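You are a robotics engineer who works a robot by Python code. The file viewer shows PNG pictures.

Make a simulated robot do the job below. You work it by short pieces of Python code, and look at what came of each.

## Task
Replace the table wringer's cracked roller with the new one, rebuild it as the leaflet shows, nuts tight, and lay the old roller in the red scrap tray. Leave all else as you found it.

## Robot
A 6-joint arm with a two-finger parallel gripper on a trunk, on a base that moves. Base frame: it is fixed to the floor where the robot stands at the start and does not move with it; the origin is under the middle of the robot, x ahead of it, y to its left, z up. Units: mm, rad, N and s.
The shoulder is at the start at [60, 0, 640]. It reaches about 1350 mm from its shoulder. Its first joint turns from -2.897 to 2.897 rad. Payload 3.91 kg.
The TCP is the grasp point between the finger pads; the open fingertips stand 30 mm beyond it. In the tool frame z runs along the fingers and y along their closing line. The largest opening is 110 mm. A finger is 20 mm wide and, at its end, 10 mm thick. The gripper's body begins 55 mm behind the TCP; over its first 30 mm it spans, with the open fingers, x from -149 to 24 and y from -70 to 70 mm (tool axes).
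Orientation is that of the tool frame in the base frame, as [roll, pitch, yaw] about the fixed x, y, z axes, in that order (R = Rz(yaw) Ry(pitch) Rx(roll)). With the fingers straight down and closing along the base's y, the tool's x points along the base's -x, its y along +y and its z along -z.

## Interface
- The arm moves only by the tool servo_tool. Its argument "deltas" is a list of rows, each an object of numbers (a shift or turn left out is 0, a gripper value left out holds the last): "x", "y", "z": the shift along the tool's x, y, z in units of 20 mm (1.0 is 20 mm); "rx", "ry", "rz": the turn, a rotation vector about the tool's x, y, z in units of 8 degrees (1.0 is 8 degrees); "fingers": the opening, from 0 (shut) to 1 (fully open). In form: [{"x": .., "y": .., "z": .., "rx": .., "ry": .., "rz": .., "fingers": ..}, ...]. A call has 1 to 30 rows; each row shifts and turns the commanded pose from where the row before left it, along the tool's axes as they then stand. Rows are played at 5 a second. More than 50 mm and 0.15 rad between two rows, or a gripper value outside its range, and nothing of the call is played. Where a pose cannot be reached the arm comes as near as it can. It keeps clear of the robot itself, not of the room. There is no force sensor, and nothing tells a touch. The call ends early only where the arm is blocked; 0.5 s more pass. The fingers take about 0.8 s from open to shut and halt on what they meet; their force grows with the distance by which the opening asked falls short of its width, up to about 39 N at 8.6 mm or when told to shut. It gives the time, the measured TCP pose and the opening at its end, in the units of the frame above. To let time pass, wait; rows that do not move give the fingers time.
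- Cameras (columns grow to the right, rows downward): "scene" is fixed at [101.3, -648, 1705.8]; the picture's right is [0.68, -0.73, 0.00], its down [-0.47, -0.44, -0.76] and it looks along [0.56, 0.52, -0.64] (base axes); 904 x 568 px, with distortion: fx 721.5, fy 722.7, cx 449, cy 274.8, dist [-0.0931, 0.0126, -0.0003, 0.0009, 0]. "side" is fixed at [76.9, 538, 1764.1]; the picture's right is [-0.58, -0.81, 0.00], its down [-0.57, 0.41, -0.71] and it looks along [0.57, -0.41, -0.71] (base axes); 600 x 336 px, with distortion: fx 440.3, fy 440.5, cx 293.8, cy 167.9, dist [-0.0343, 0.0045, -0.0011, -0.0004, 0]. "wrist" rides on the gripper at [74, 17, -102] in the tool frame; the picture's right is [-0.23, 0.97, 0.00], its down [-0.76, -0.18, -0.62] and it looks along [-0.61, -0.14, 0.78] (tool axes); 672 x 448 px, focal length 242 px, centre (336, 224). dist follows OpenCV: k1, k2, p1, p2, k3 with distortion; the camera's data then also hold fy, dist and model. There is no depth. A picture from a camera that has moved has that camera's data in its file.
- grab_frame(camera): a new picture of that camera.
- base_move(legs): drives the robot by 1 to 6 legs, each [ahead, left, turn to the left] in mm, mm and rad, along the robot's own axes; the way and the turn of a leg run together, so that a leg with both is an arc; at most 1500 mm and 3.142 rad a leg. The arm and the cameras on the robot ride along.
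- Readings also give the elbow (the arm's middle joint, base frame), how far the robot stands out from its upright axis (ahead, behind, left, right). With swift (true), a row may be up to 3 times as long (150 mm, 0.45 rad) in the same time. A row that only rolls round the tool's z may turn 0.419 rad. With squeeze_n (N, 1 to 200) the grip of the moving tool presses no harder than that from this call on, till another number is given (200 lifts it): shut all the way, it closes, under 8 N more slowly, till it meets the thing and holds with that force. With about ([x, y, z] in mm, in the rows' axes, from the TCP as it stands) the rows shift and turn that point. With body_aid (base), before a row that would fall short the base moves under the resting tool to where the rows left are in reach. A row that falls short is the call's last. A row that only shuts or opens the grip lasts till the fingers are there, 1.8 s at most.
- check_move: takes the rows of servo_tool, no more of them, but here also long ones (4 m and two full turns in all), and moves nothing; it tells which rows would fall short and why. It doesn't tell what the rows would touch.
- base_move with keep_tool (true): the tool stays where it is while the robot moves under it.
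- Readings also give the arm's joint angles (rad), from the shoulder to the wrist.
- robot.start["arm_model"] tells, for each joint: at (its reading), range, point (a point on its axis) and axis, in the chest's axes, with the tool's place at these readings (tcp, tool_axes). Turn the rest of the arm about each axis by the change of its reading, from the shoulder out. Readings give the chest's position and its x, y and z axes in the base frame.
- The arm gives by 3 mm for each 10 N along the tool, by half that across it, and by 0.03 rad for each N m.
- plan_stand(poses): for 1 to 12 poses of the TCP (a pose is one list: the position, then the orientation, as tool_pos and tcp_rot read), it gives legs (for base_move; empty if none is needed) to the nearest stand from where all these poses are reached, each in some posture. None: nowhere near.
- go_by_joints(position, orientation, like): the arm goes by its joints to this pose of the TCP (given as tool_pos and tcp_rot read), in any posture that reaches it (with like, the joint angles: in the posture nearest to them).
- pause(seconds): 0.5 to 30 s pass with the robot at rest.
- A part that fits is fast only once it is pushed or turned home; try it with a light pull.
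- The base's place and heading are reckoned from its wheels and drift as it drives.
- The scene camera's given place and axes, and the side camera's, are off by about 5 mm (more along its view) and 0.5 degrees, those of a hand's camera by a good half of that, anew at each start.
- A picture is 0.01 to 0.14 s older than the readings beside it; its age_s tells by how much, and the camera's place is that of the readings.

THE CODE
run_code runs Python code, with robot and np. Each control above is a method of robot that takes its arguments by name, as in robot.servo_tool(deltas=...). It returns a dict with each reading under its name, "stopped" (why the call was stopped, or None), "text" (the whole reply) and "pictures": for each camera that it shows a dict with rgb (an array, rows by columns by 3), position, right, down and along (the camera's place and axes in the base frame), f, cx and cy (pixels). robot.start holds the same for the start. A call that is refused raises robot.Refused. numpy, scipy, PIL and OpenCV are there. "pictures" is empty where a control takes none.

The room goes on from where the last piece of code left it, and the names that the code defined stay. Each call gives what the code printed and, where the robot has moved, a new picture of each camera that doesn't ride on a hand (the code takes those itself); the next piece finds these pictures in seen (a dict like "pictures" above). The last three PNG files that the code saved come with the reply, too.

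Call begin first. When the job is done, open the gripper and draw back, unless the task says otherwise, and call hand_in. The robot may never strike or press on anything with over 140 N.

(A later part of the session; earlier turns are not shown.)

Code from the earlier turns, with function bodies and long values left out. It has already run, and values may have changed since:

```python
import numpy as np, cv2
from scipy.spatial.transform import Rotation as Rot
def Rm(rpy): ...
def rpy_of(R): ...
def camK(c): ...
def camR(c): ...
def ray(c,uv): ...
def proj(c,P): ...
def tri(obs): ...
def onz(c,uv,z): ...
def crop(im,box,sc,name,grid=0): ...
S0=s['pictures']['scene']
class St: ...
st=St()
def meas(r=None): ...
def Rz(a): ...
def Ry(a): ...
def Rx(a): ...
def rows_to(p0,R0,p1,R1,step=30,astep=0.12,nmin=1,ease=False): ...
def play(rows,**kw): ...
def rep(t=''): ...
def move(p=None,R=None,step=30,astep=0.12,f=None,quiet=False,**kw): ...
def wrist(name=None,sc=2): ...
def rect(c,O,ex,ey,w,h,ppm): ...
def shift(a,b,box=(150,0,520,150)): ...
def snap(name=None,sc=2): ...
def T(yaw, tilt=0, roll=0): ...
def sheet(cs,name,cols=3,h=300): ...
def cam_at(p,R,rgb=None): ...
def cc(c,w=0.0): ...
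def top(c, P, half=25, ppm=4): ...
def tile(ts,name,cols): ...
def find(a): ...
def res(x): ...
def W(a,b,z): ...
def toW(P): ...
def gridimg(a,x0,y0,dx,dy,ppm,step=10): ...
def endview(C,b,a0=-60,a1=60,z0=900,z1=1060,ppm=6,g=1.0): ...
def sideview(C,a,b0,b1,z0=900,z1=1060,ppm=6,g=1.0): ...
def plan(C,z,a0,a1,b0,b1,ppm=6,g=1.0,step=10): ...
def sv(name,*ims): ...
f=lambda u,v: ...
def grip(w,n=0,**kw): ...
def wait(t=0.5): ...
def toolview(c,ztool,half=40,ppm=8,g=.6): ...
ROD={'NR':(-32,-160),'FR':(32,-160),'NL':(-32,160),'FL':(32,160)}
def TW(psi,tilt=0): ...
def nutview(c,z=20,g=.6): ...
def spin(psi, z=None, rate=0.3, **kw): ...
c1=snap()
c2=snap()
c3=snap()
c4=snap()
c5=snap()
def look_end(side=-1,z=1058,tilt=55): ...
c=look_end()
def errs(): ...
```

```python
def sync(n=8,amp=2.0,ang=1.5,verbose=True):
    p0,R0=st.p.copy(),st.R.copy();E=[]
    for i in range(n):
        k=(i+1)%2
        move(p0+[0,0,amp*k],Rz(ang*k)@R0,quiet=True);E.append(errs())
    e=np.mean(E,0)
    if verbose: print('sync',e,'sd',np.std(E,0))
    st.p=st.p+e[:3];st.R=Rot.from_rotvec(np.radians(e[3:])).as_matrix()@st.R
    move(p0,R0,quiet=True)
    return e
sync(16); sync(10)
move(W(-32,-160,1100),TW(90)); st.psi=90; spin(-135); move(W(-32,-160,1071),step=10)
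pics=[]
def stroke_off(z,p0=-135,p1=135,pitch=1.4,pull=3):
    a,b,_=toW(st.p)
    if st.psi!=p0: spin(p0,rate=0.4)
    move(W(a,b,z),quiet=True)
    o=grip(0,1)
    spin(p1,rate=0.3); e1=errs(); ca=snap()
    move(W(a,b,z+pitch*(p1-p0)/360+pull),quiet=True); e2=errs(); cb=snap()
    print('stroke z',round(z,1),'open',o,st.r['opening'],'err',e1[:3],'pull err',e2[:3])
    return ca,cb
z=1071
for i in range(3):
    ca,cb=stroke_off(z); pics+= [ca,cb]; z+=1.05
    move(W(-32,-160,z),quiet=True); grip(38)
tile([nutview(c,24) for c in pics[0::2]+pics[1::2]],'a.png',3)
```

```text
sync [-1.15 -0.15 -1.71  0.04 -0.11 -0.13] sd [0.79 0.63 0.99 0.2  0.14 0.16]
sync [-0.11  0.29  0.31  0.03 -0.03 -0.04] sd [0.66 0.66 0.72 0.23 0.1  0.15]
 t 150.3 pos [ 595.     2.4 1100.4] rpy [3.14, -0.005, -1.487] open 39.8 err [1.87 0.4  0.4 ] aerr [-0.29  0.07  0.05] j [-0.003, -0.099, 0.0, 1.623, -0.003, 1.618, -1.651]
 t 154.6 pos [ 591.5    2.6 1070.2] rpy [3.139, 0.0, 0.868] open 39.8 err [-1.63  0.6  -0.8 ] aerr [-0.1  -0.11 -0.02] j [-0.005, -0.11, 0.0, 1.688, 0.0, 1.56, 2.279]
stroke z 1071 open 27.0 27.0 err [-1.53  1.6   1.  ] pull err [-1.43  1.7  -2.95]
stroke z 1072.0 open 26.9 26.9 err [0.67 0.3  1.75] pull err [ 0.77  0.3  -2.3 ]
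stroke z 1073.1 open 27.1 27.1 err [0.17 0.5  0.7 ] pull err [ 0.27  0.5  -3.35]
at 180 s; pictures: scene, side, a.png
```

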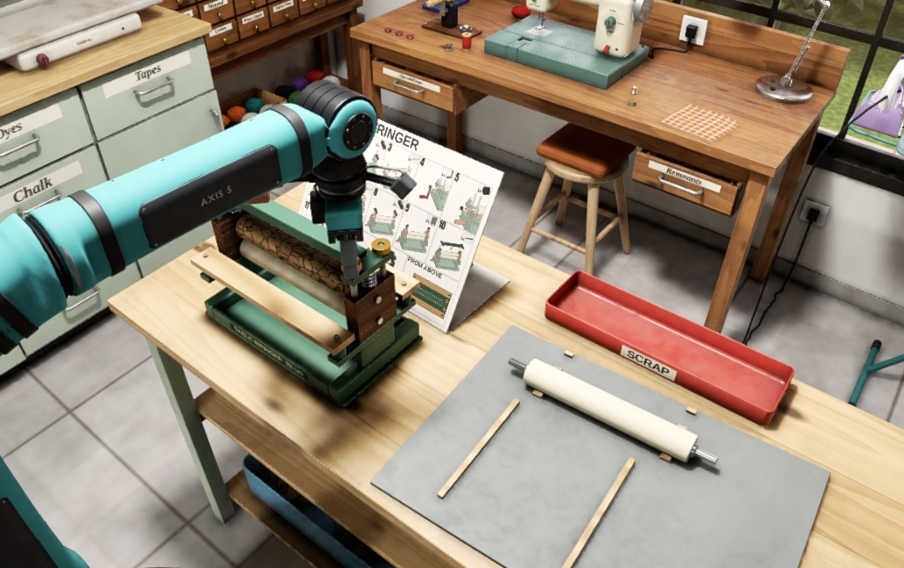

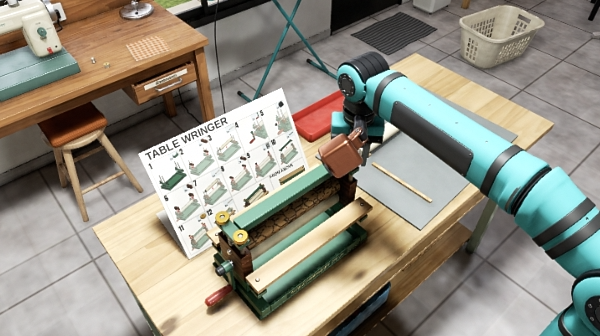

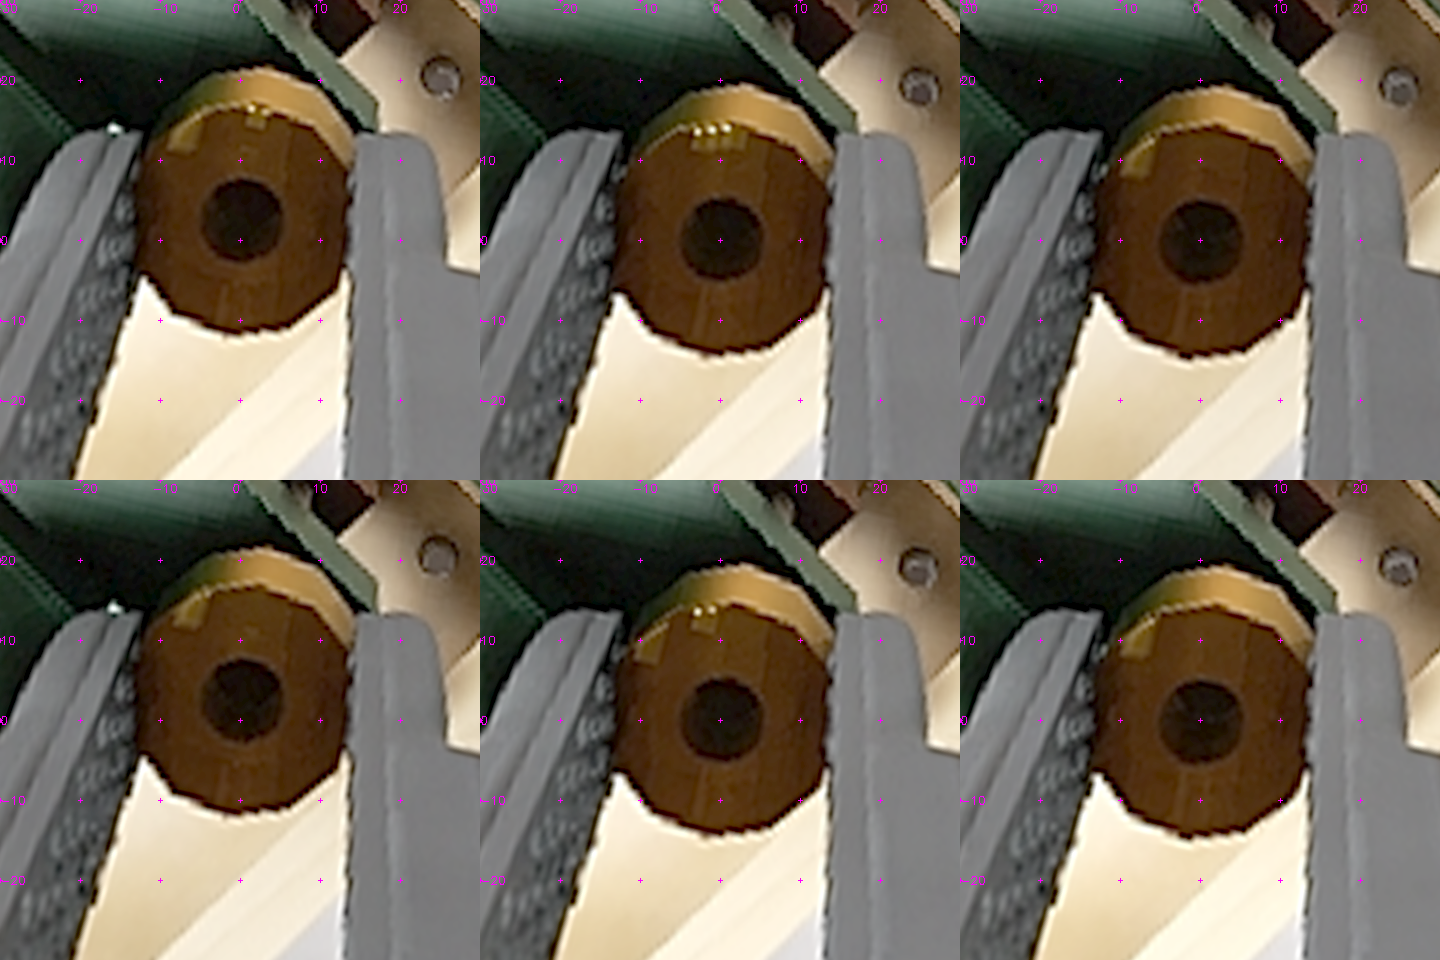

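```python
def stroke_off(ab,z,p0=-135,p1=135,pitch=1.3,pull=2.5):
    a,b=ab
    if st.psi!=p0: spin(p0,rate=0.4)
    e0=errs(); st.p=st.p+0.3*e0[:3]
    move(W(a,b,z),quiet=True)
    o=grip(0,1)
    spin(p1,rate=0.3); z1=meas()[0][2]; e1=errs()
    zn=z+pitch*(p1-p0)/360
    move(W(a,b,zn+pull),quiet=True); z2=meas()[0][2]; cb=snap()
    free=(z2-z1)>1.3
    print('stroke z',round(z,1),'e0',e0[:3],'open',o,st.r['opening'],'err',e1[:3],'rise on pull',round(z2-z1,1))
    if not free:
        move(W(a,b,zn),quiet=True); grip(38)
    return free,zn,cb
pics=[];tot=1410
for i in range(6):
    free,z,cb=stroke_off(ROD['NR'],z); pics.append(cb); tot+=270
    if free: break
print(tot,z,free)
tile([nutview(c,24) for c in pics],'a.png',3)
```

```text
stroke z 1074.1 e0 [-0.23 -0.8  -0.65] open 27.3 27.3 err [-0.03 -0.4   0.45] rise on pull 3.7
1680 1075.1249999999998 True
at 188 s; pictures: scene, side, a.png
```

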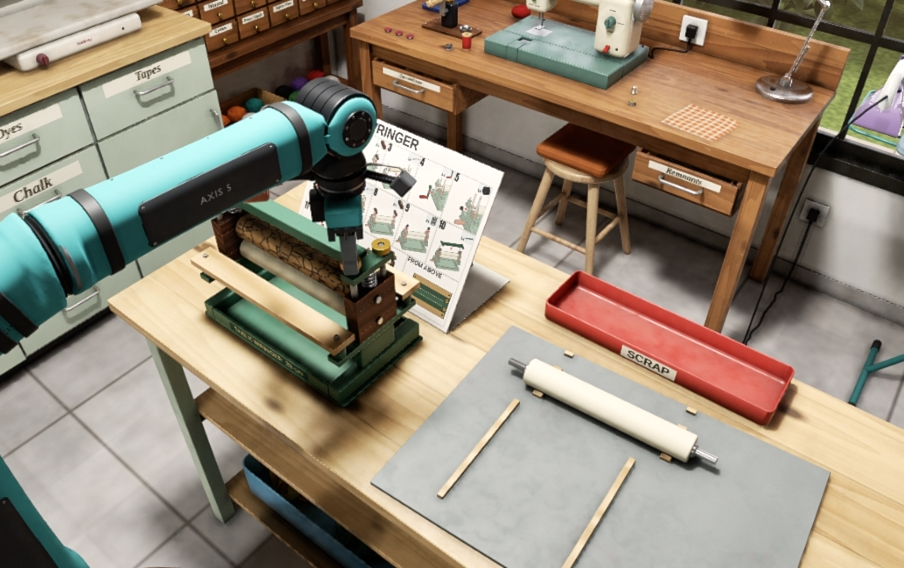

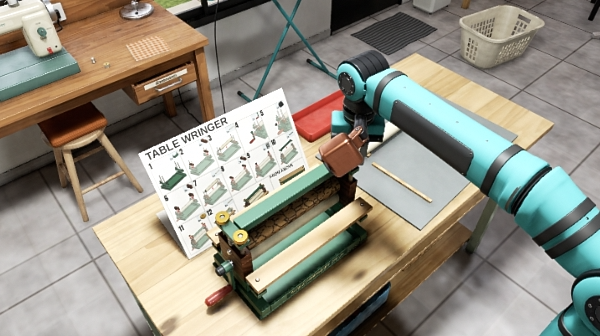

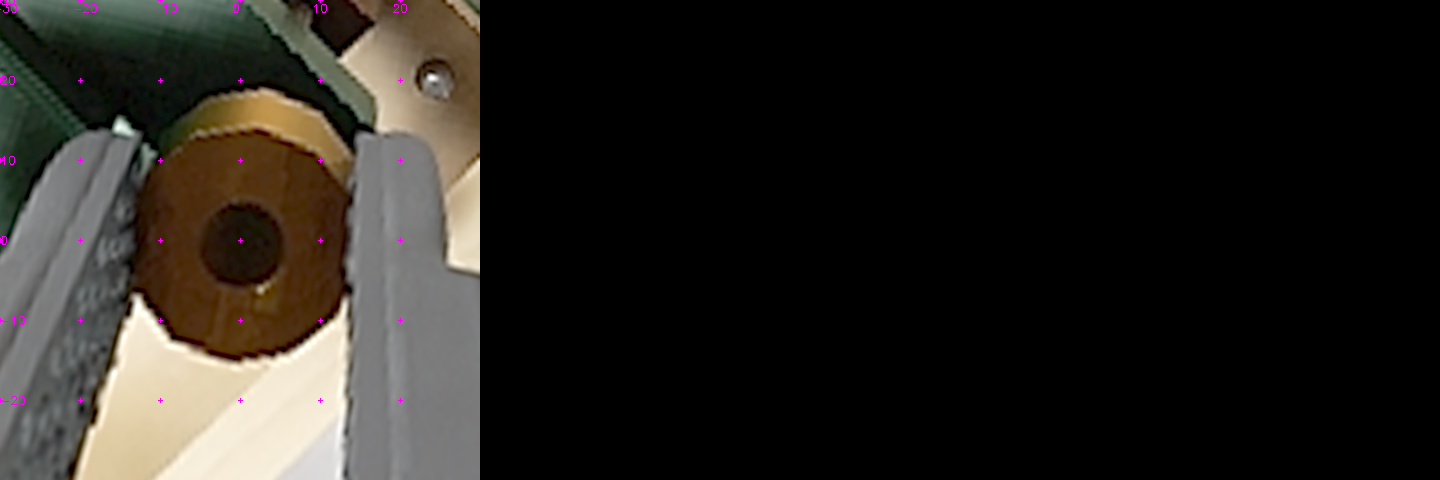

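```python
move(W(-32,-160,1095),step=5); c1=snap()
move(W(-32,-160,1130)); spin(0); c2=snap()
move([560,-330,1130],step=40); 
M=[]
for p,R in [([600,-330,960],T(8)),([700,-250,960],T(-60)),([720,-420,960],T(70)),([780,-340,980],T(8))]:
    move(p,R); wait(); M.append(snap())
sheet(M,'a.png',2)
tile([toolview(c,24,40,8) for c in (c1,c2)],'b.png',2)
```

```text
t 189.5 pos [ 592.7    0.9 1095.2] rpy [-3.141, -0.003, -0.694] open 27.3 err [-0.43 -1.1   0.2 ] aerr [-0.08 -0.15  0.48] j [-0.005, -0.105, 0.0, 1.635, -0.002, 1.606, -2.442]
 t 190.4 pos [ 594.8    4.5 1130.3] rpy [3.141, -0.003, -0.694] open 27.3 err [1.67 2.5  0.3 ] aerr [-0.14 -0.11  0.48] j [-0.009, -0.093, 0.0, 1.56, -0.002, 1.67, -2.438]
 t 195.6 pos [ 563.2 -331.5 1130.5] rpy [3.142, -0.001, -3.055] open 27.3 err [ 3.2 -1.5  0.5] aerr [-0.03  0.06  0.21] j [0.585, 0.023, 0.0, 1.44, 0.0, 1.679, -0.672]
 t 197.2 pos [ 604.2 -330.4  960.6] rpy [3.141, -0.004, -3.0] open 27.3 err [ 4.2 -0.4  0.6] aerr [0.   0.23 0.11] j [0.548, 0.07, 0.0, 1.696, -0.003, 1.377, -0.689]
 t 200.2 pos [ 702.6 -252.   960.8] rpy [-3.139, 0.004, 2.099] open 27.3 err [ 2.6 -2.   0.8] aerr [-0.27  0.01  0.26] j [0.372, 0.157, 0.0, 1.587, -0.002, 1.391, 0.67]
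 t 205.0 pos [ 723.  -420.3  958.8] rpy [-3.14, 0.004, -1.92] open 27.3 err [ 3.  -0.3 -1.2] aerr [ 0.18 -0.16 -0.01] j [0.567, 0.319, 0.0, 1.368, 0.005, 1.447, -1.789]
 t 208.1 pos [ 782.8 -339.5  980.7] rpy [3.139, 0.002, -2.998] open 27.3 err [2.8 0.5 0.7] aerr [ 0.16 -0.09  0.23] j [0.44, 0.346, 0.0, 1.297, 0.002, 1.496, -0.585]
at 209 s; pictures: scene, side, a.png, b.png
```

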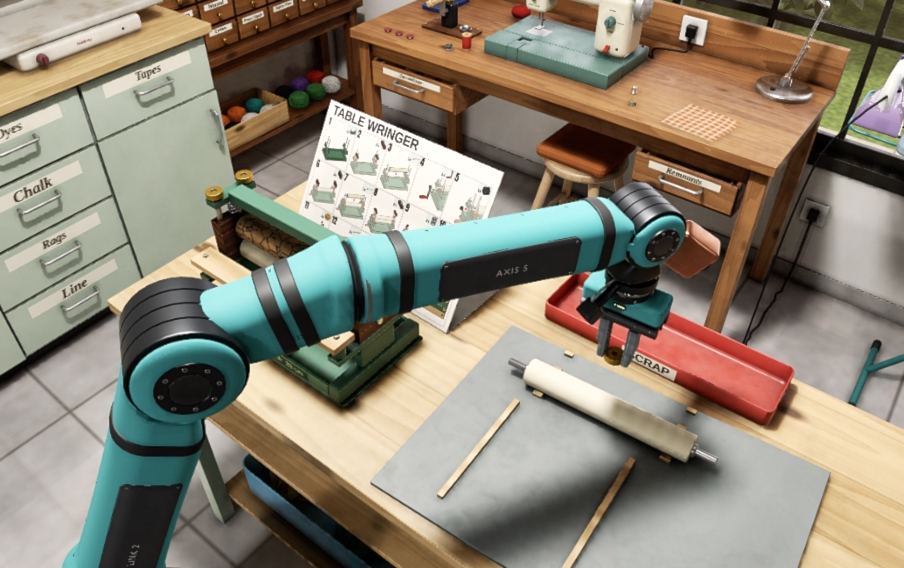

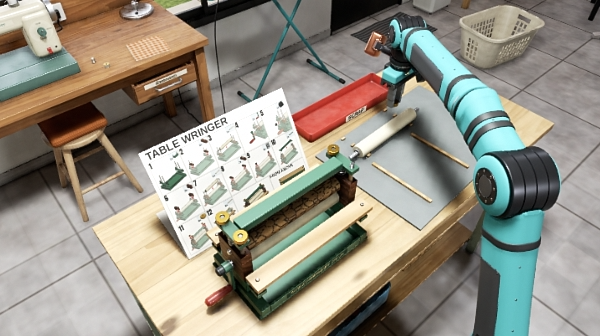

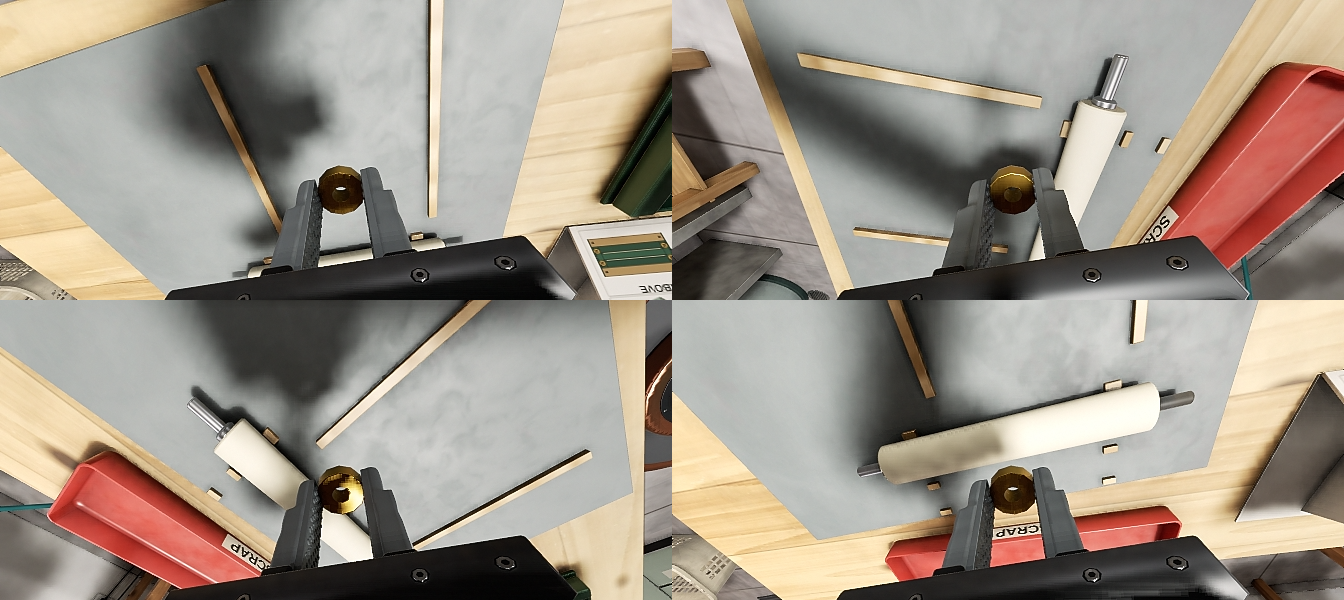

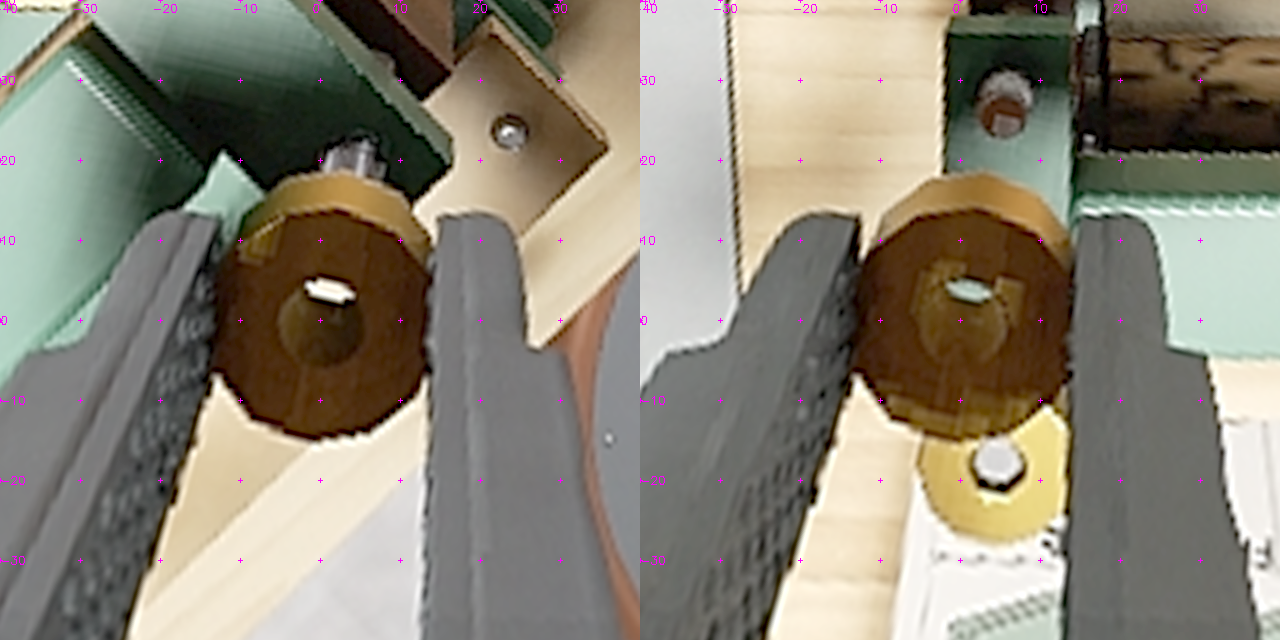

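```python
e=sync(10)
Mc=[cam_at(c['cp']*.5+c['mp']*.5+np.array([1.5,0,0]),c['cR'],c['rgb']) for c in M]
def planxy(C,z,x0,x1,y0,y1,ppm=2,g=1.0,step=20):
    im=rect(C,np.array([x1,y1,z],float),np.array([0,-1.,0]),np.array([-1.,0,0]),y1-y0,x1-x0,ppm); im=(255*(im/255.)**g).astype('u1')
    return gridimg(im,y1,x1,-1,-1,ppm,step)
tile([planxy(C,812,440,960,-680,-80,1.3,step=40) for C in Mc],'a.png',2)
for n,o in {'stickL far':[(0,(432,216)),(1,(369,102)),(3,(466,43))],'stickR far':[(2,(319,145)),(3,(259,96))],'stickR near':[(0,(202,66)),(1,(181,232))],'stickL near':[(1,(127,60)),(2,(590,154))],
 'shaft L':[(1,(449,57)),(3,(522,97))],'shaft R':[(2,(191,104)),(3,(186,171))]}.items():
    print(n,*tri([(Mc[i],u) for i,u in o]))
print('matNL',*tri([(Mc[2],(632,191)),(S0,(371,483))]))
print('matFL',*tri([(Mc[3],(536,167)),(S0,(513,325))]))
```

```text
sync [ 2.32  0.26  1.19  0.1  -0.07  0.28] sd [0.69 0.7  0.79 0.09 0.1  0.12]
stickL far [ 723.78 -218.72  811.75] [0.4, 0.5, 0.5]
stickR far [ 749.01 -417.79  811.36] [0.1, 0.1]
stickR near [ 538.03 -443.15  814.55] [0.7, 0.7]
stickL near [ 509.04 -248.37  810.22] [0.3, 0.3]
shaft L [ 768.38 -166.53  832.94] [0.4, 0.4]
shaft R [ 812.33 -513.83  836.63] [1.1, 1.1]
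matNL [ 463.11 -157.68  805.27] [1.3, 1.3]
matFL [ 858.33 -101.14  807.25] [0.8, 0.8]
at 215 s; pictures: scene, side, a.png
```

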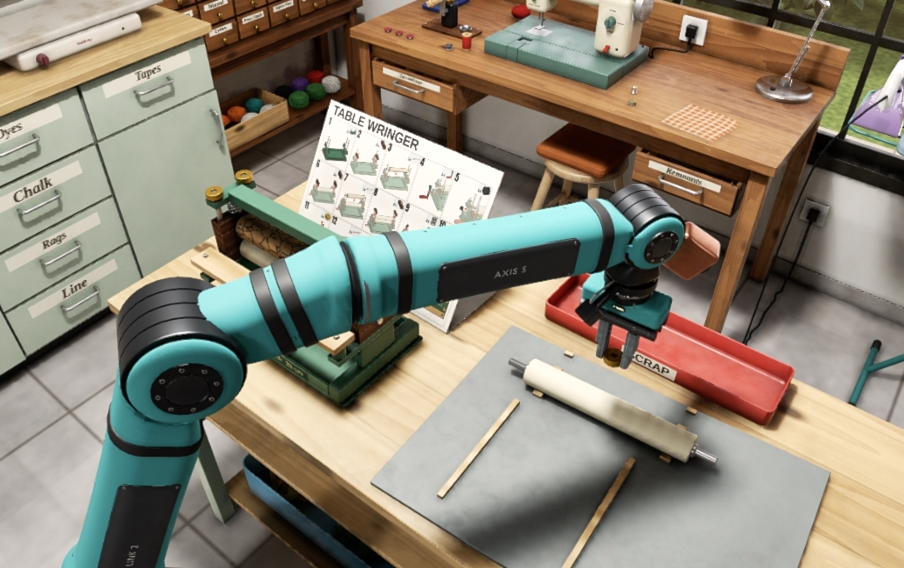

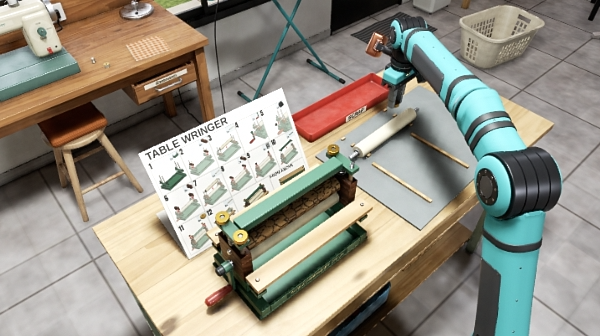

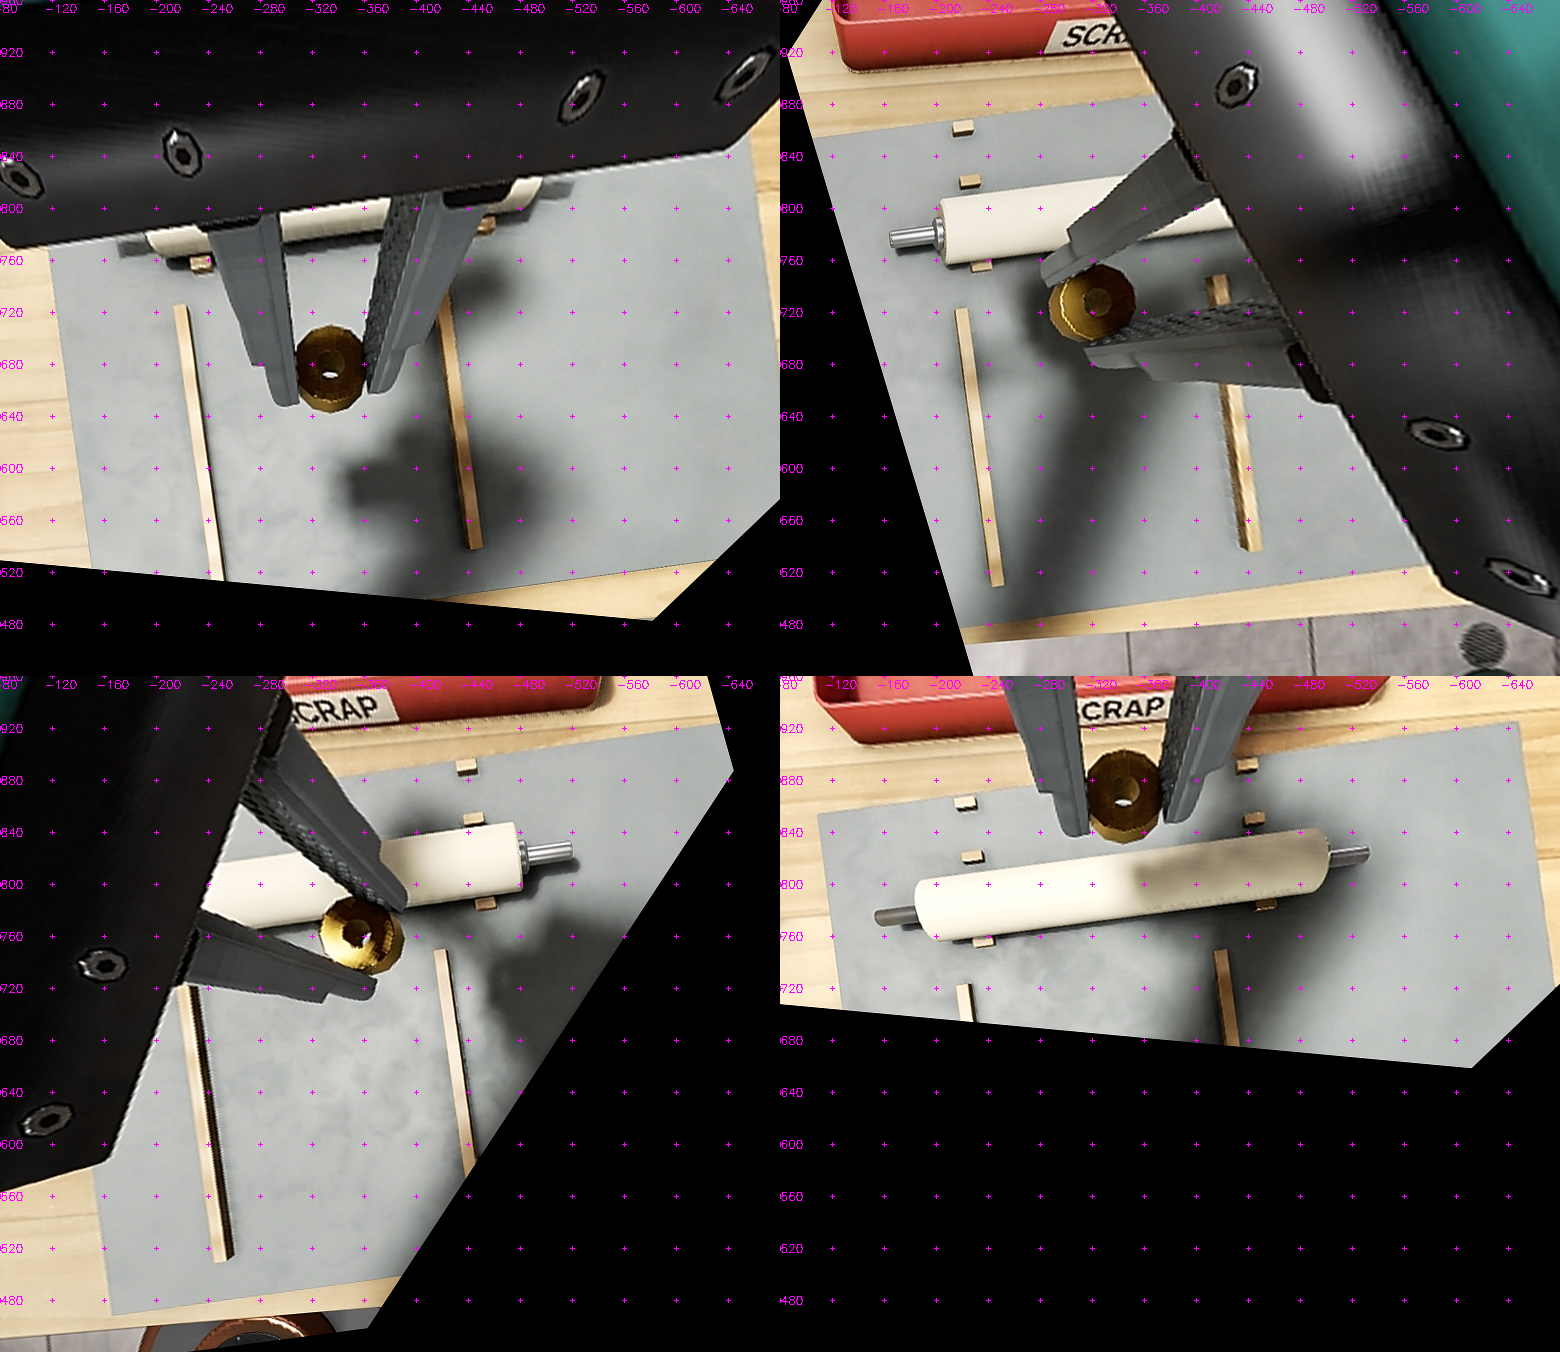

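```python
def touch(zmin,step=1.0,need=2,verbose=True):
    # lower in small steps until the measured height stops following
    zs=[(st.p[2],meas()[0][2])];n=0
    while st.p[2]-step>=zmin-1e-6:
        move(st.p-[0,0,step],quiet=True); zs.append((st.p[2],meas()[0][2]))
        n=n+1 if abs(zs[-1][1]-zs[-2][1])<0.3*step else 0
        if n>=need: break
    if verbose: print('touch',n>=need,[(round(a,1),b) for a,b in np.array(zs).tolist()])
    return n>=need
NP={'NR':(530,-300),'FR':(538,-380),'NL':(592,-292),'FL':(600,-372)}
move([530,-300,960],T(0),step=40); move([530,-300,870]); sync(6); move([530,-300,852],step=10)
ok=touch(838,need=3); c1=snap()
sv('a.png',toolview(c1,24,40,8))
```

```text
t 217.0 pos [ 530.9 -298.6  959.1] rpy [-3.14, 0.001, 3.139] open 27.3 err [ 0.9  1.4 -0.9] aerr [-0.09 -0.06 -0.15] j [0.567, -0.063, 0.0, 1.843, -0.002, 1.356, -0.564]
 t 218.1 pos [ 531.1 -300.8  868.9] rpy [-3.142, -0.001, 3.139] open 27.3 err [ 1.1 -0.8 -1.1] aerr [ 0.02  0.06 -0.15] j [0.567, -0.026, 0.0, 1.972, -0.002, 1.192, -0.565]
sync [ 0.4  -0.6  -1.03 -0.12  0.06 -0.06] sd [0.35 0.57 0.53 0.12 0.1  0.1 ]
 t 222.8 pos [ 529.3 -299.4  852.5] rpy [-3.14, 0.0, -3.139] open 27.3 err [-0.7  0.6  0.5] aerr [-0.09 -0.    0.15] j [0.565, -0.024, 0.0, 2.002, -0.002, 1.161, -0.569]
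touch True [(852.0, 852.5), (851.0, 851.0), (850.0, 850.9), (849.0, 848.1), (848.0, 848.0), (847.0, 847.4), (846.0, 847.5), (845.0, 845.5), (844.0, 844.9), (843.0, 844.9), (842.0, 844.9), (841.0, 844.9)]
at 228 s; pictures: scene, side, a.png
```

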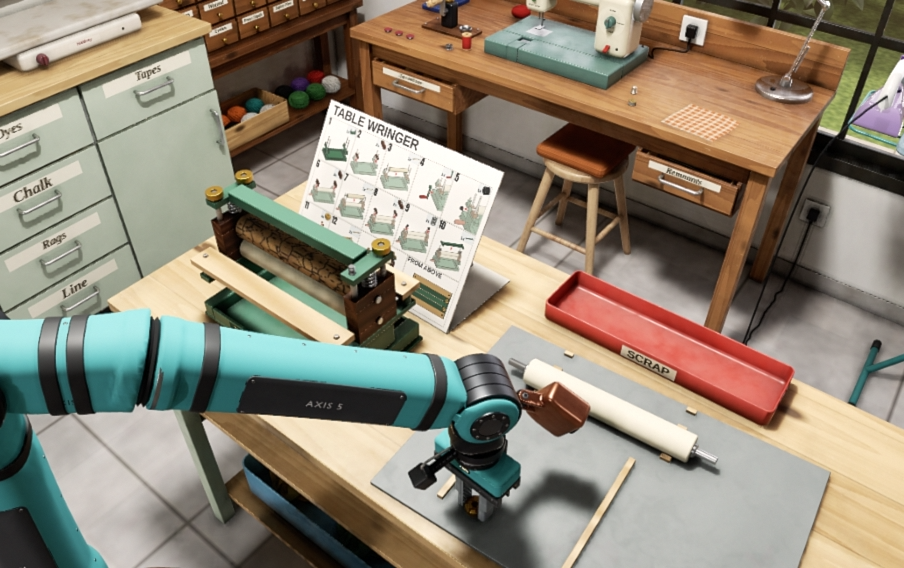

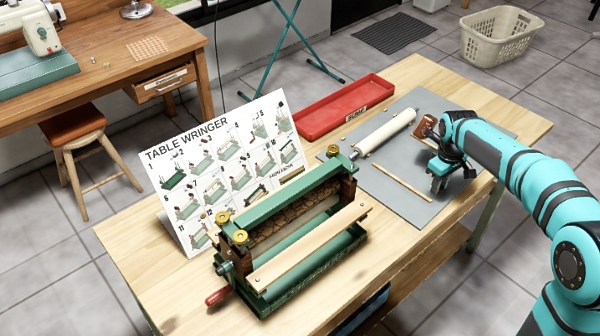

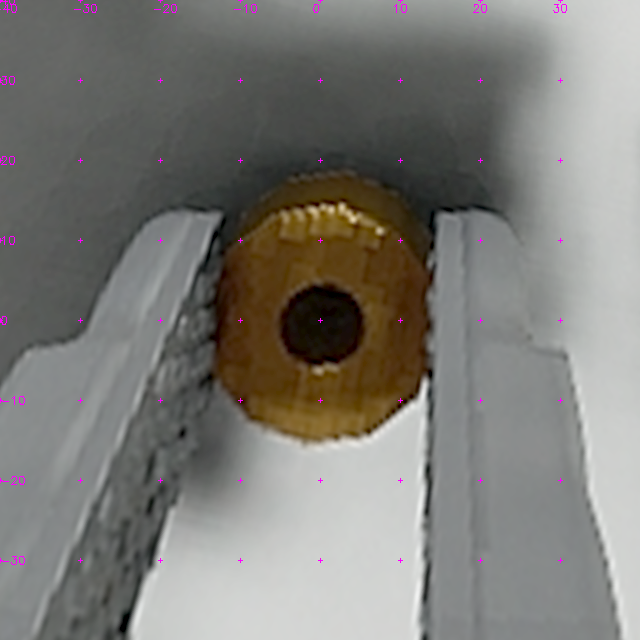

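```python
move([530,-300,844.5]); grip(42); move([530,-300,880],step=15); wait(); cN=snap()
def nut_off(k):
    a,b=ROD[k]; d0=15 if k in('NR','FL') else -75
    p0,p1=(-135,135) if b<0 else (-105,165)
    move([st.p[0],st.p[1],1120],step=40,quiet=True)
    move(W(a,b,1120),TW(d0),step=40,f=40,quiet=True); st.psi=d0
    move(W(a,b,1085),quiet=True); sync(8); move(W(a,b,1064.5),step=10); wait(); pics=[snap()]
    print('first',grip(0,1)); spin(d0+60,rate=0.08); rep(); pics.append(snap()); grip(38)
    z=1071.3; move(W(a,b,z),quiet=True); tot=60
    for i in range(8):
        free,z,cb=stroke_off((a,b),z,p0,p1,pull=2.5 if i>=3 else 0); tot+=p1-p0
        if i>=3: pics.append(cb)
        if free: break
    print(k,'turned',tot,'free',free)
    return free,pics
free,pics=nut_off('FR')
tile([toolview(cN,59,30,8)]+[nutview(c,24) for c in pics],'a.png',3)
```

```text
t 228.4 pos [ 529.7 -298.7  845. ] rpy [-3.14, -0.002, -3.139] open 27.3 err [-0.3  1.3  0.5] aerr [-0.09  0.11  0.15] j [0.565, -0.017, 0.0, 2.009, -0.002, 1.147, -0.569]
 t 229.9 pos [ 529.5 -300.   880.2] rpy [-3.14, -0.002, -3.139] open 42.0 err [-0.5  0.   0.2] aerr [-0.09  0.11  0.15] j [0.569, -0.037, 0.0, 1.962, -0.002, 1.215, -0.571]
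sync [-0.31  0.68  0.95  0.02  0.09 -0.02] sd [0.48 0.51 0.75 0.09 0.11 0.12]
 t 242.2 pos [ 656.4    6.6 1064.4] rpy [3.139, 0.002, 1.913] open 39.9 err [-0.51 -0.7  -0.1 ] aerr [-0.06 -0.18 -0.15] j [-0.012, -0.003, 0.0, 1.588, -0.002, 1.55, 1.239]
first 27.9
 t 246.7 pos [ 657.2    7.7 1064.7] rpy [3.141, 0.003, 2.964] open 26.9 err [0.29 0.4  0.2 ] aerr [ 0.   -0.18  0.07] j [-0.012, -0.002, 0.0, 1.587, 0.0, 1.552, 0.19]
stroke z 1071.3 e0 [-0.21 -1.3   1.1 ] open 28.5 28.5 err [-0.61 -0.5   1.4 ] rise on pull 0.0
stroke z 1072.3 e0 [0.69 0.6  0.33] open 28.4 28.3 err [-0.21 -0.7   0.33] rise on pull 0.0
stroke z 1073.2 e0 [ 0.39  0.4  -0.75] open 28.4 28.4 err [-0.61 -0.4   0.65] rise on pull 0.0
stroke z 1074.2 e0 [0.19 0.3  1.58] open 28.2 26.8 err [ 0.89 -0.6   0.38] rise on pull 0.1
stroke z 1075.2 e0 [-0.61 -1.2  -0.1 ] open 26.7 26.7 err [-1.51 -0.3  -0.1 ] rise on pull 0.0
stroke z 1076.2 e0 [-0.41 -0.8  -1.17] open 27.0 27.0 err [-0.71 -0.7  -1.17] rise on pull 4.1
FR turned 1680 free True
at 301 s; pictures: scene, side, a.png
```

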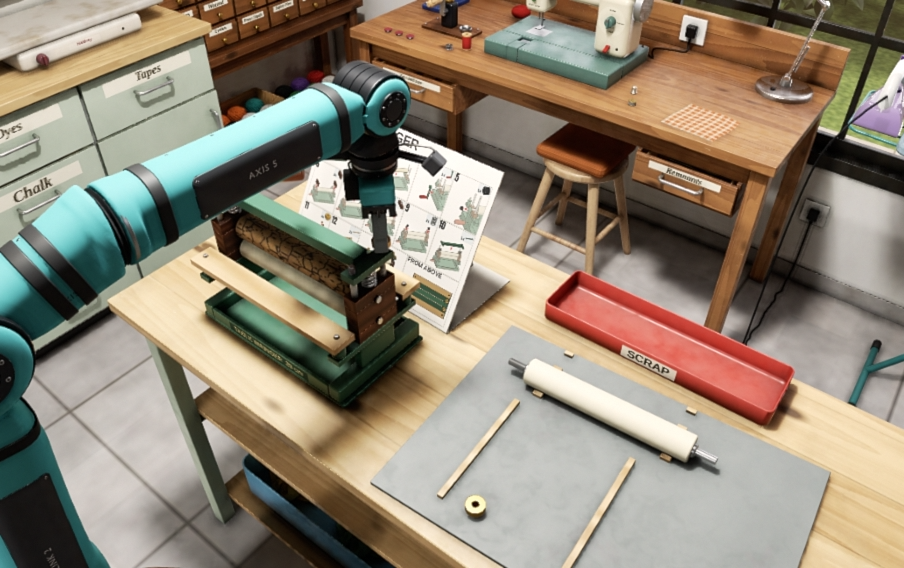

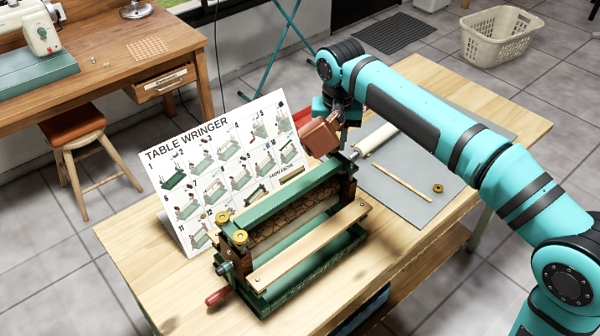

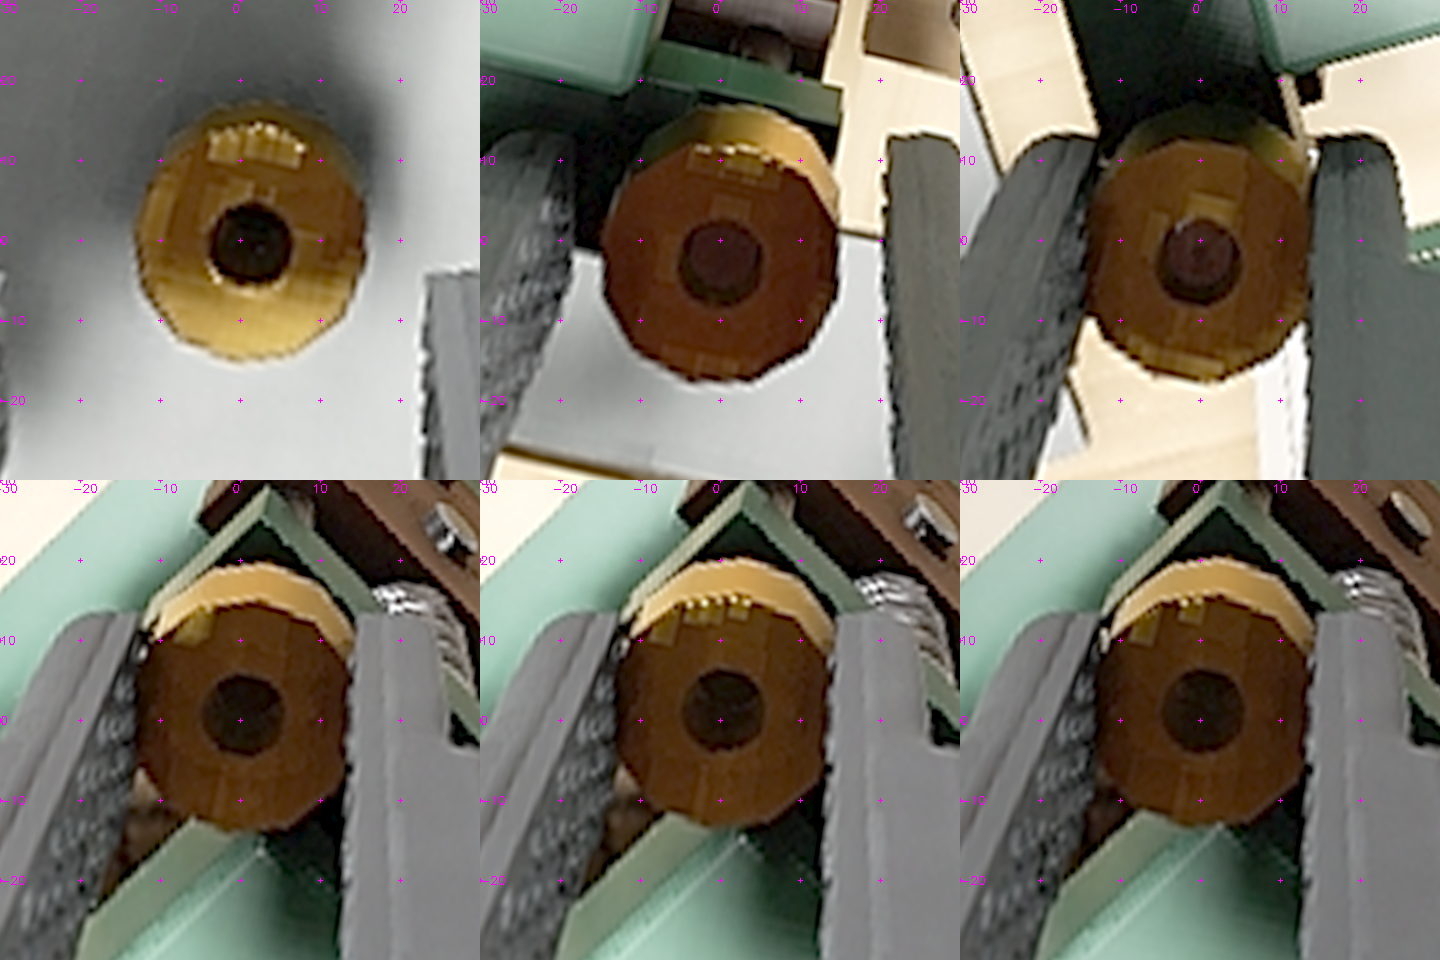

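```python
NPIC={'NR':cN}
def nut_store(k):
    a,b=ROD[k]; x,y=NP[k]
    move(W(a,b,1095),step=5,quiet=True); move(W(a,b,1130),quiet=True); spin(0); snap()
    move([560,-300,1130],T(0),step=40,quiet=True); move([x,y,870],step=40,quiet=True); sync(6); move([x,y,850],step=10,quiet=True)
    ok=touch(838,need=3); zc=meas()[0][2]
    if not ok: print('no touch'); return False
    move([x,y,max(st.p[2]+2.5,zc-0.5)],quiet=True); grip(42); move([x,y,880],step=15); wait(); NPIC[k]=snap(); return True
if nut_store('FR'):
    free,pics=nut_off('NL')
    tile([toolview(NPIC['FR'],59,30,8)]+[nutview(c,24) for c in pics],'a.png',3)
```

```text
sync [ 4.22  0.15 -0.82  0.16 -0.18  0.57] sd [0.6  0.59 0.67 0.1  0.12 0.07]
touch True [(850.0, 849.1), (849.0, 849.0), (848.0, 848.9), (847.0, 847.8), (846.0, 845.6), (845.0, 845.2), (844.0, 845.2), (843.0, 845.2), (842.0, 845.2)]
 t 320.4 pos [ 539.3 -379.5  880.7] rpy [-3.135, 0.002, -3.14] open 41.8 err [1.3 0.5 0.7] aerr [-0.38 -0.11  0.09] j [0.672, 0.051, 0.0, 1.866, -0.002, 1.218, -0.672]
sync [ 1.02  0.13 -2.36 -0.15  0.17 -0.07] sd [0.57 0.73 0.91 0.13 0.15 0.12]
 t 334.5 pos [ 566.2  321.2 1063.8] rpy [3.14, 0.0, 1.915] open 40.0 err [-0.42  0.3  -0.7 ] aerr [ 0.03 -0.09 -0.03] j [-0.565, 0.003, 0.0, 1.58, 0.0, 1.555, 1.792]
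first 28.0
 t 338.9 pos [ 564.9  321.3 1064.1] rpy [-3.14, -0.003, 2.962] open 26.9 err [-1.72  0.4  -0.4 ] aerr [-0.06  0.19 -0.04] j [-0.565, 0.003, 0.0, 1.58, 0.002, 1.559, 0.745]
stroke z 1071.3 e0 [-0.02  0.    0.7 ] open 27.0 27.0 err [-0.42  0.4   0.9 ] rise on pull 0.0
stroke z 1072.3 e0 [-0.62  0.2  -0.47] open 27.2 27.2 err [-0.12 -0.7   1.13] rise on pull 0.0
stroke z 1073.2 e0 [ 0.68 -1.3   1.15] open 27.1 27.1 err [-0.72 -0.1   0.25] rise on pull 0.0
stroke z 1074.2 e0 [ 0.28  0.9  -1.32] open 26.8 26.8 err [-0.32  0.6   2.48] rise on pull 0.0
stroke z 1075.2 e0 [-0.72  1.3   0.9 ] open 26.9 26.9 err [-0.32  0.6   1.2 ] rise on pull 0.0
stroke z 1076.2 e0 [-0.12 -0.6  -0.27] open 26.7 26.7 err [-0.52  0.7   0.23] rise on pull 4.4
NL turned 1680 free True
at 393 s; pictures: scene, side, a.png
```

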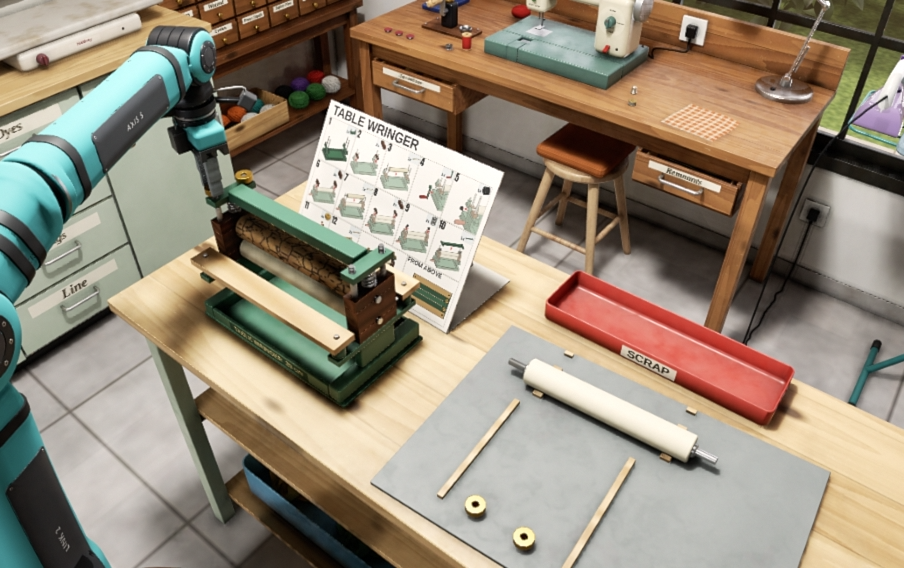

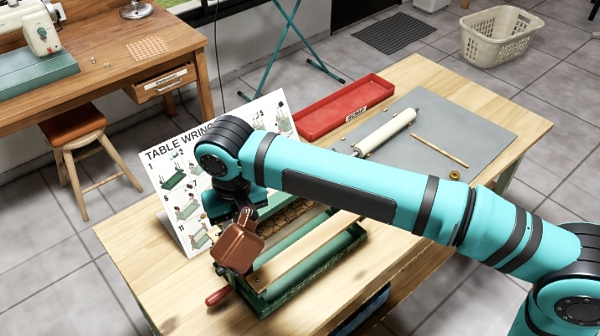

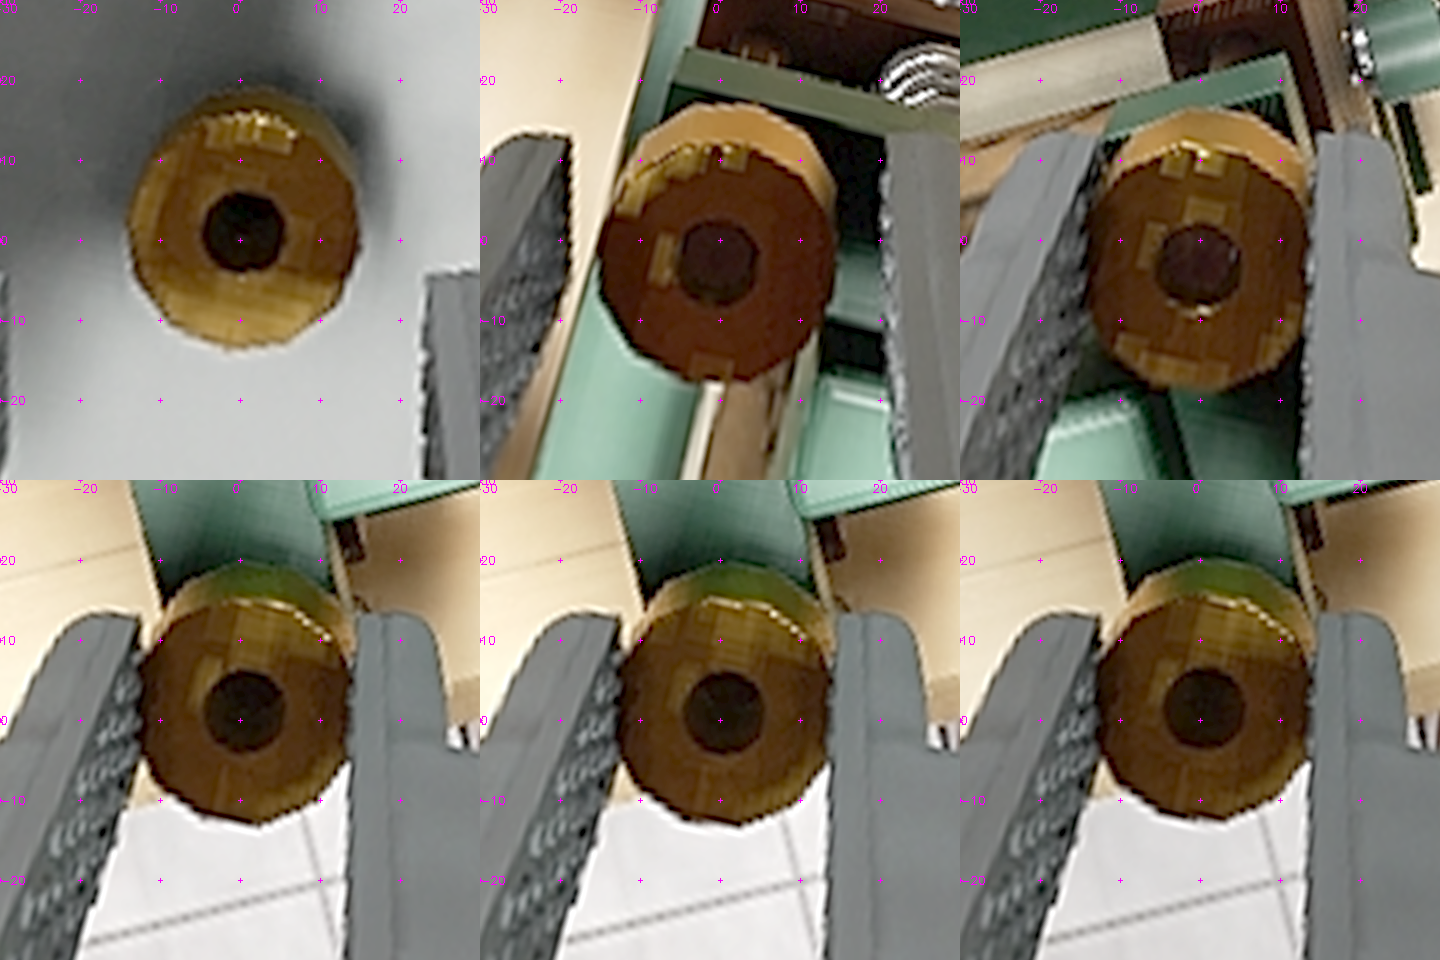

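```python
if nut_store('NL'):
    free,pics=nut_off('FL')
    tile([toolview(NPIC['NL'],59,30,8)]+[nutview(c,24) for c in pics],'a.png',3)
    if free: nut_store('FL')
```

```text
sync [ 8.1   0.47  0.72  0.26 -0.13  0.55] sd [0.88 0.4  0.77 0.04 0.06 0.23]
touch True [(850.0, 850.8), (849.0, 849.6), (848.0, 848.8), (847.0, 847.7), (846.0, 847.5), (845.0, 847.5), (844.0, 847.5)]
 t 414.5 pos [ 590.3 -291.8  879.8] rpy [-3.139, -0.002, 3.14] open 41.6 err [-1.7  0.2 -0.2] aerr [-0.15  0.11 -0.09] j [0.504, 0.044, 0.0, 1.874, -0.002, 1.22, -0.501]
sync [-0.26  0.59 -2.9  -0.48 -0.05 -0.12] sd [0.55 1.01 0.7  0.08 0.1  0.07]
 t 428.3 pos [ 630.2  327.1 1063.3] rpy [3.139, -0.001, -2.798] open 40.3 err [-0.2  0.9 -1.2] aerr [ 0.12  0.1  -0.07] j [-0.52, 0.101, 0.0, 1.47, 0.002, 1.567, 0.178]
first 28.1
 t 432.8 pos [ 630.3  327.3 1063.6] rpy [-3.14, 0.0, -1.75] open 26.8 err [-0.1  1.1 -0.9] aerr [-0.02 -0.09 -0.02] j [-0.522, 0.101, 0.0, 1.47, -0.002, 1.567, -0.869]
stroke z 1071.3 e0 [ 0.2 -0.4 -0.6] open 27.1 27.1 err [-0.8 -0.6  0.8] rise on pull 0.0
stroke z 1072.3 e0 [-1.1  -0.7   0.13] open 26.9 26.9 err [ 0.3  -1.2   2.03] rise on pull 0.0
stroke z 1073.2 e0 [-0.6  -0.7   1.15] open 26.7 26.7 err [-0.8  -0.7   1.75] rise on pull 0.0
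stroke z 1074.2 e0 [-0.4  -0.5   0.18] open 27.1 27.1 err [0.8  0.8  1.28] rise on pull 0.0
stroke z 1075.2 e0 [-0.3 -0.1  0. ] open 26.7 26.7 err [-0.2 -0.4  1.1] rise on pull 0.0
stroke z 1076.2 e0 [-0.2   0.    0.43] open 26.9 26.9 err [0.4  0.9  1.13] rise on pull 3.3
FL turned 1680 free True
sync [ 7.68  0.43 -2.55  0.42  0.06  0.51] sd [0.25 0.83 0.46 0.1  0.1  0.24]
touch True [(850.0, 848.3), (849.0, 848.0), (848.0, 848.2), (847.0, 848.0)]
 t 508.0 pos [ 600.1 -370.1  880.1] rpy [-3.138, -0.003, -3.139] open 41.8 err [0.1 1.9 0.1] aerr [-0.21  0.17  0.15] j [0.602, 0.124, 0.0, 1.78, -0.003, 1.236, -0.604]
at 509 s; pictures: scene, side, a.png
```

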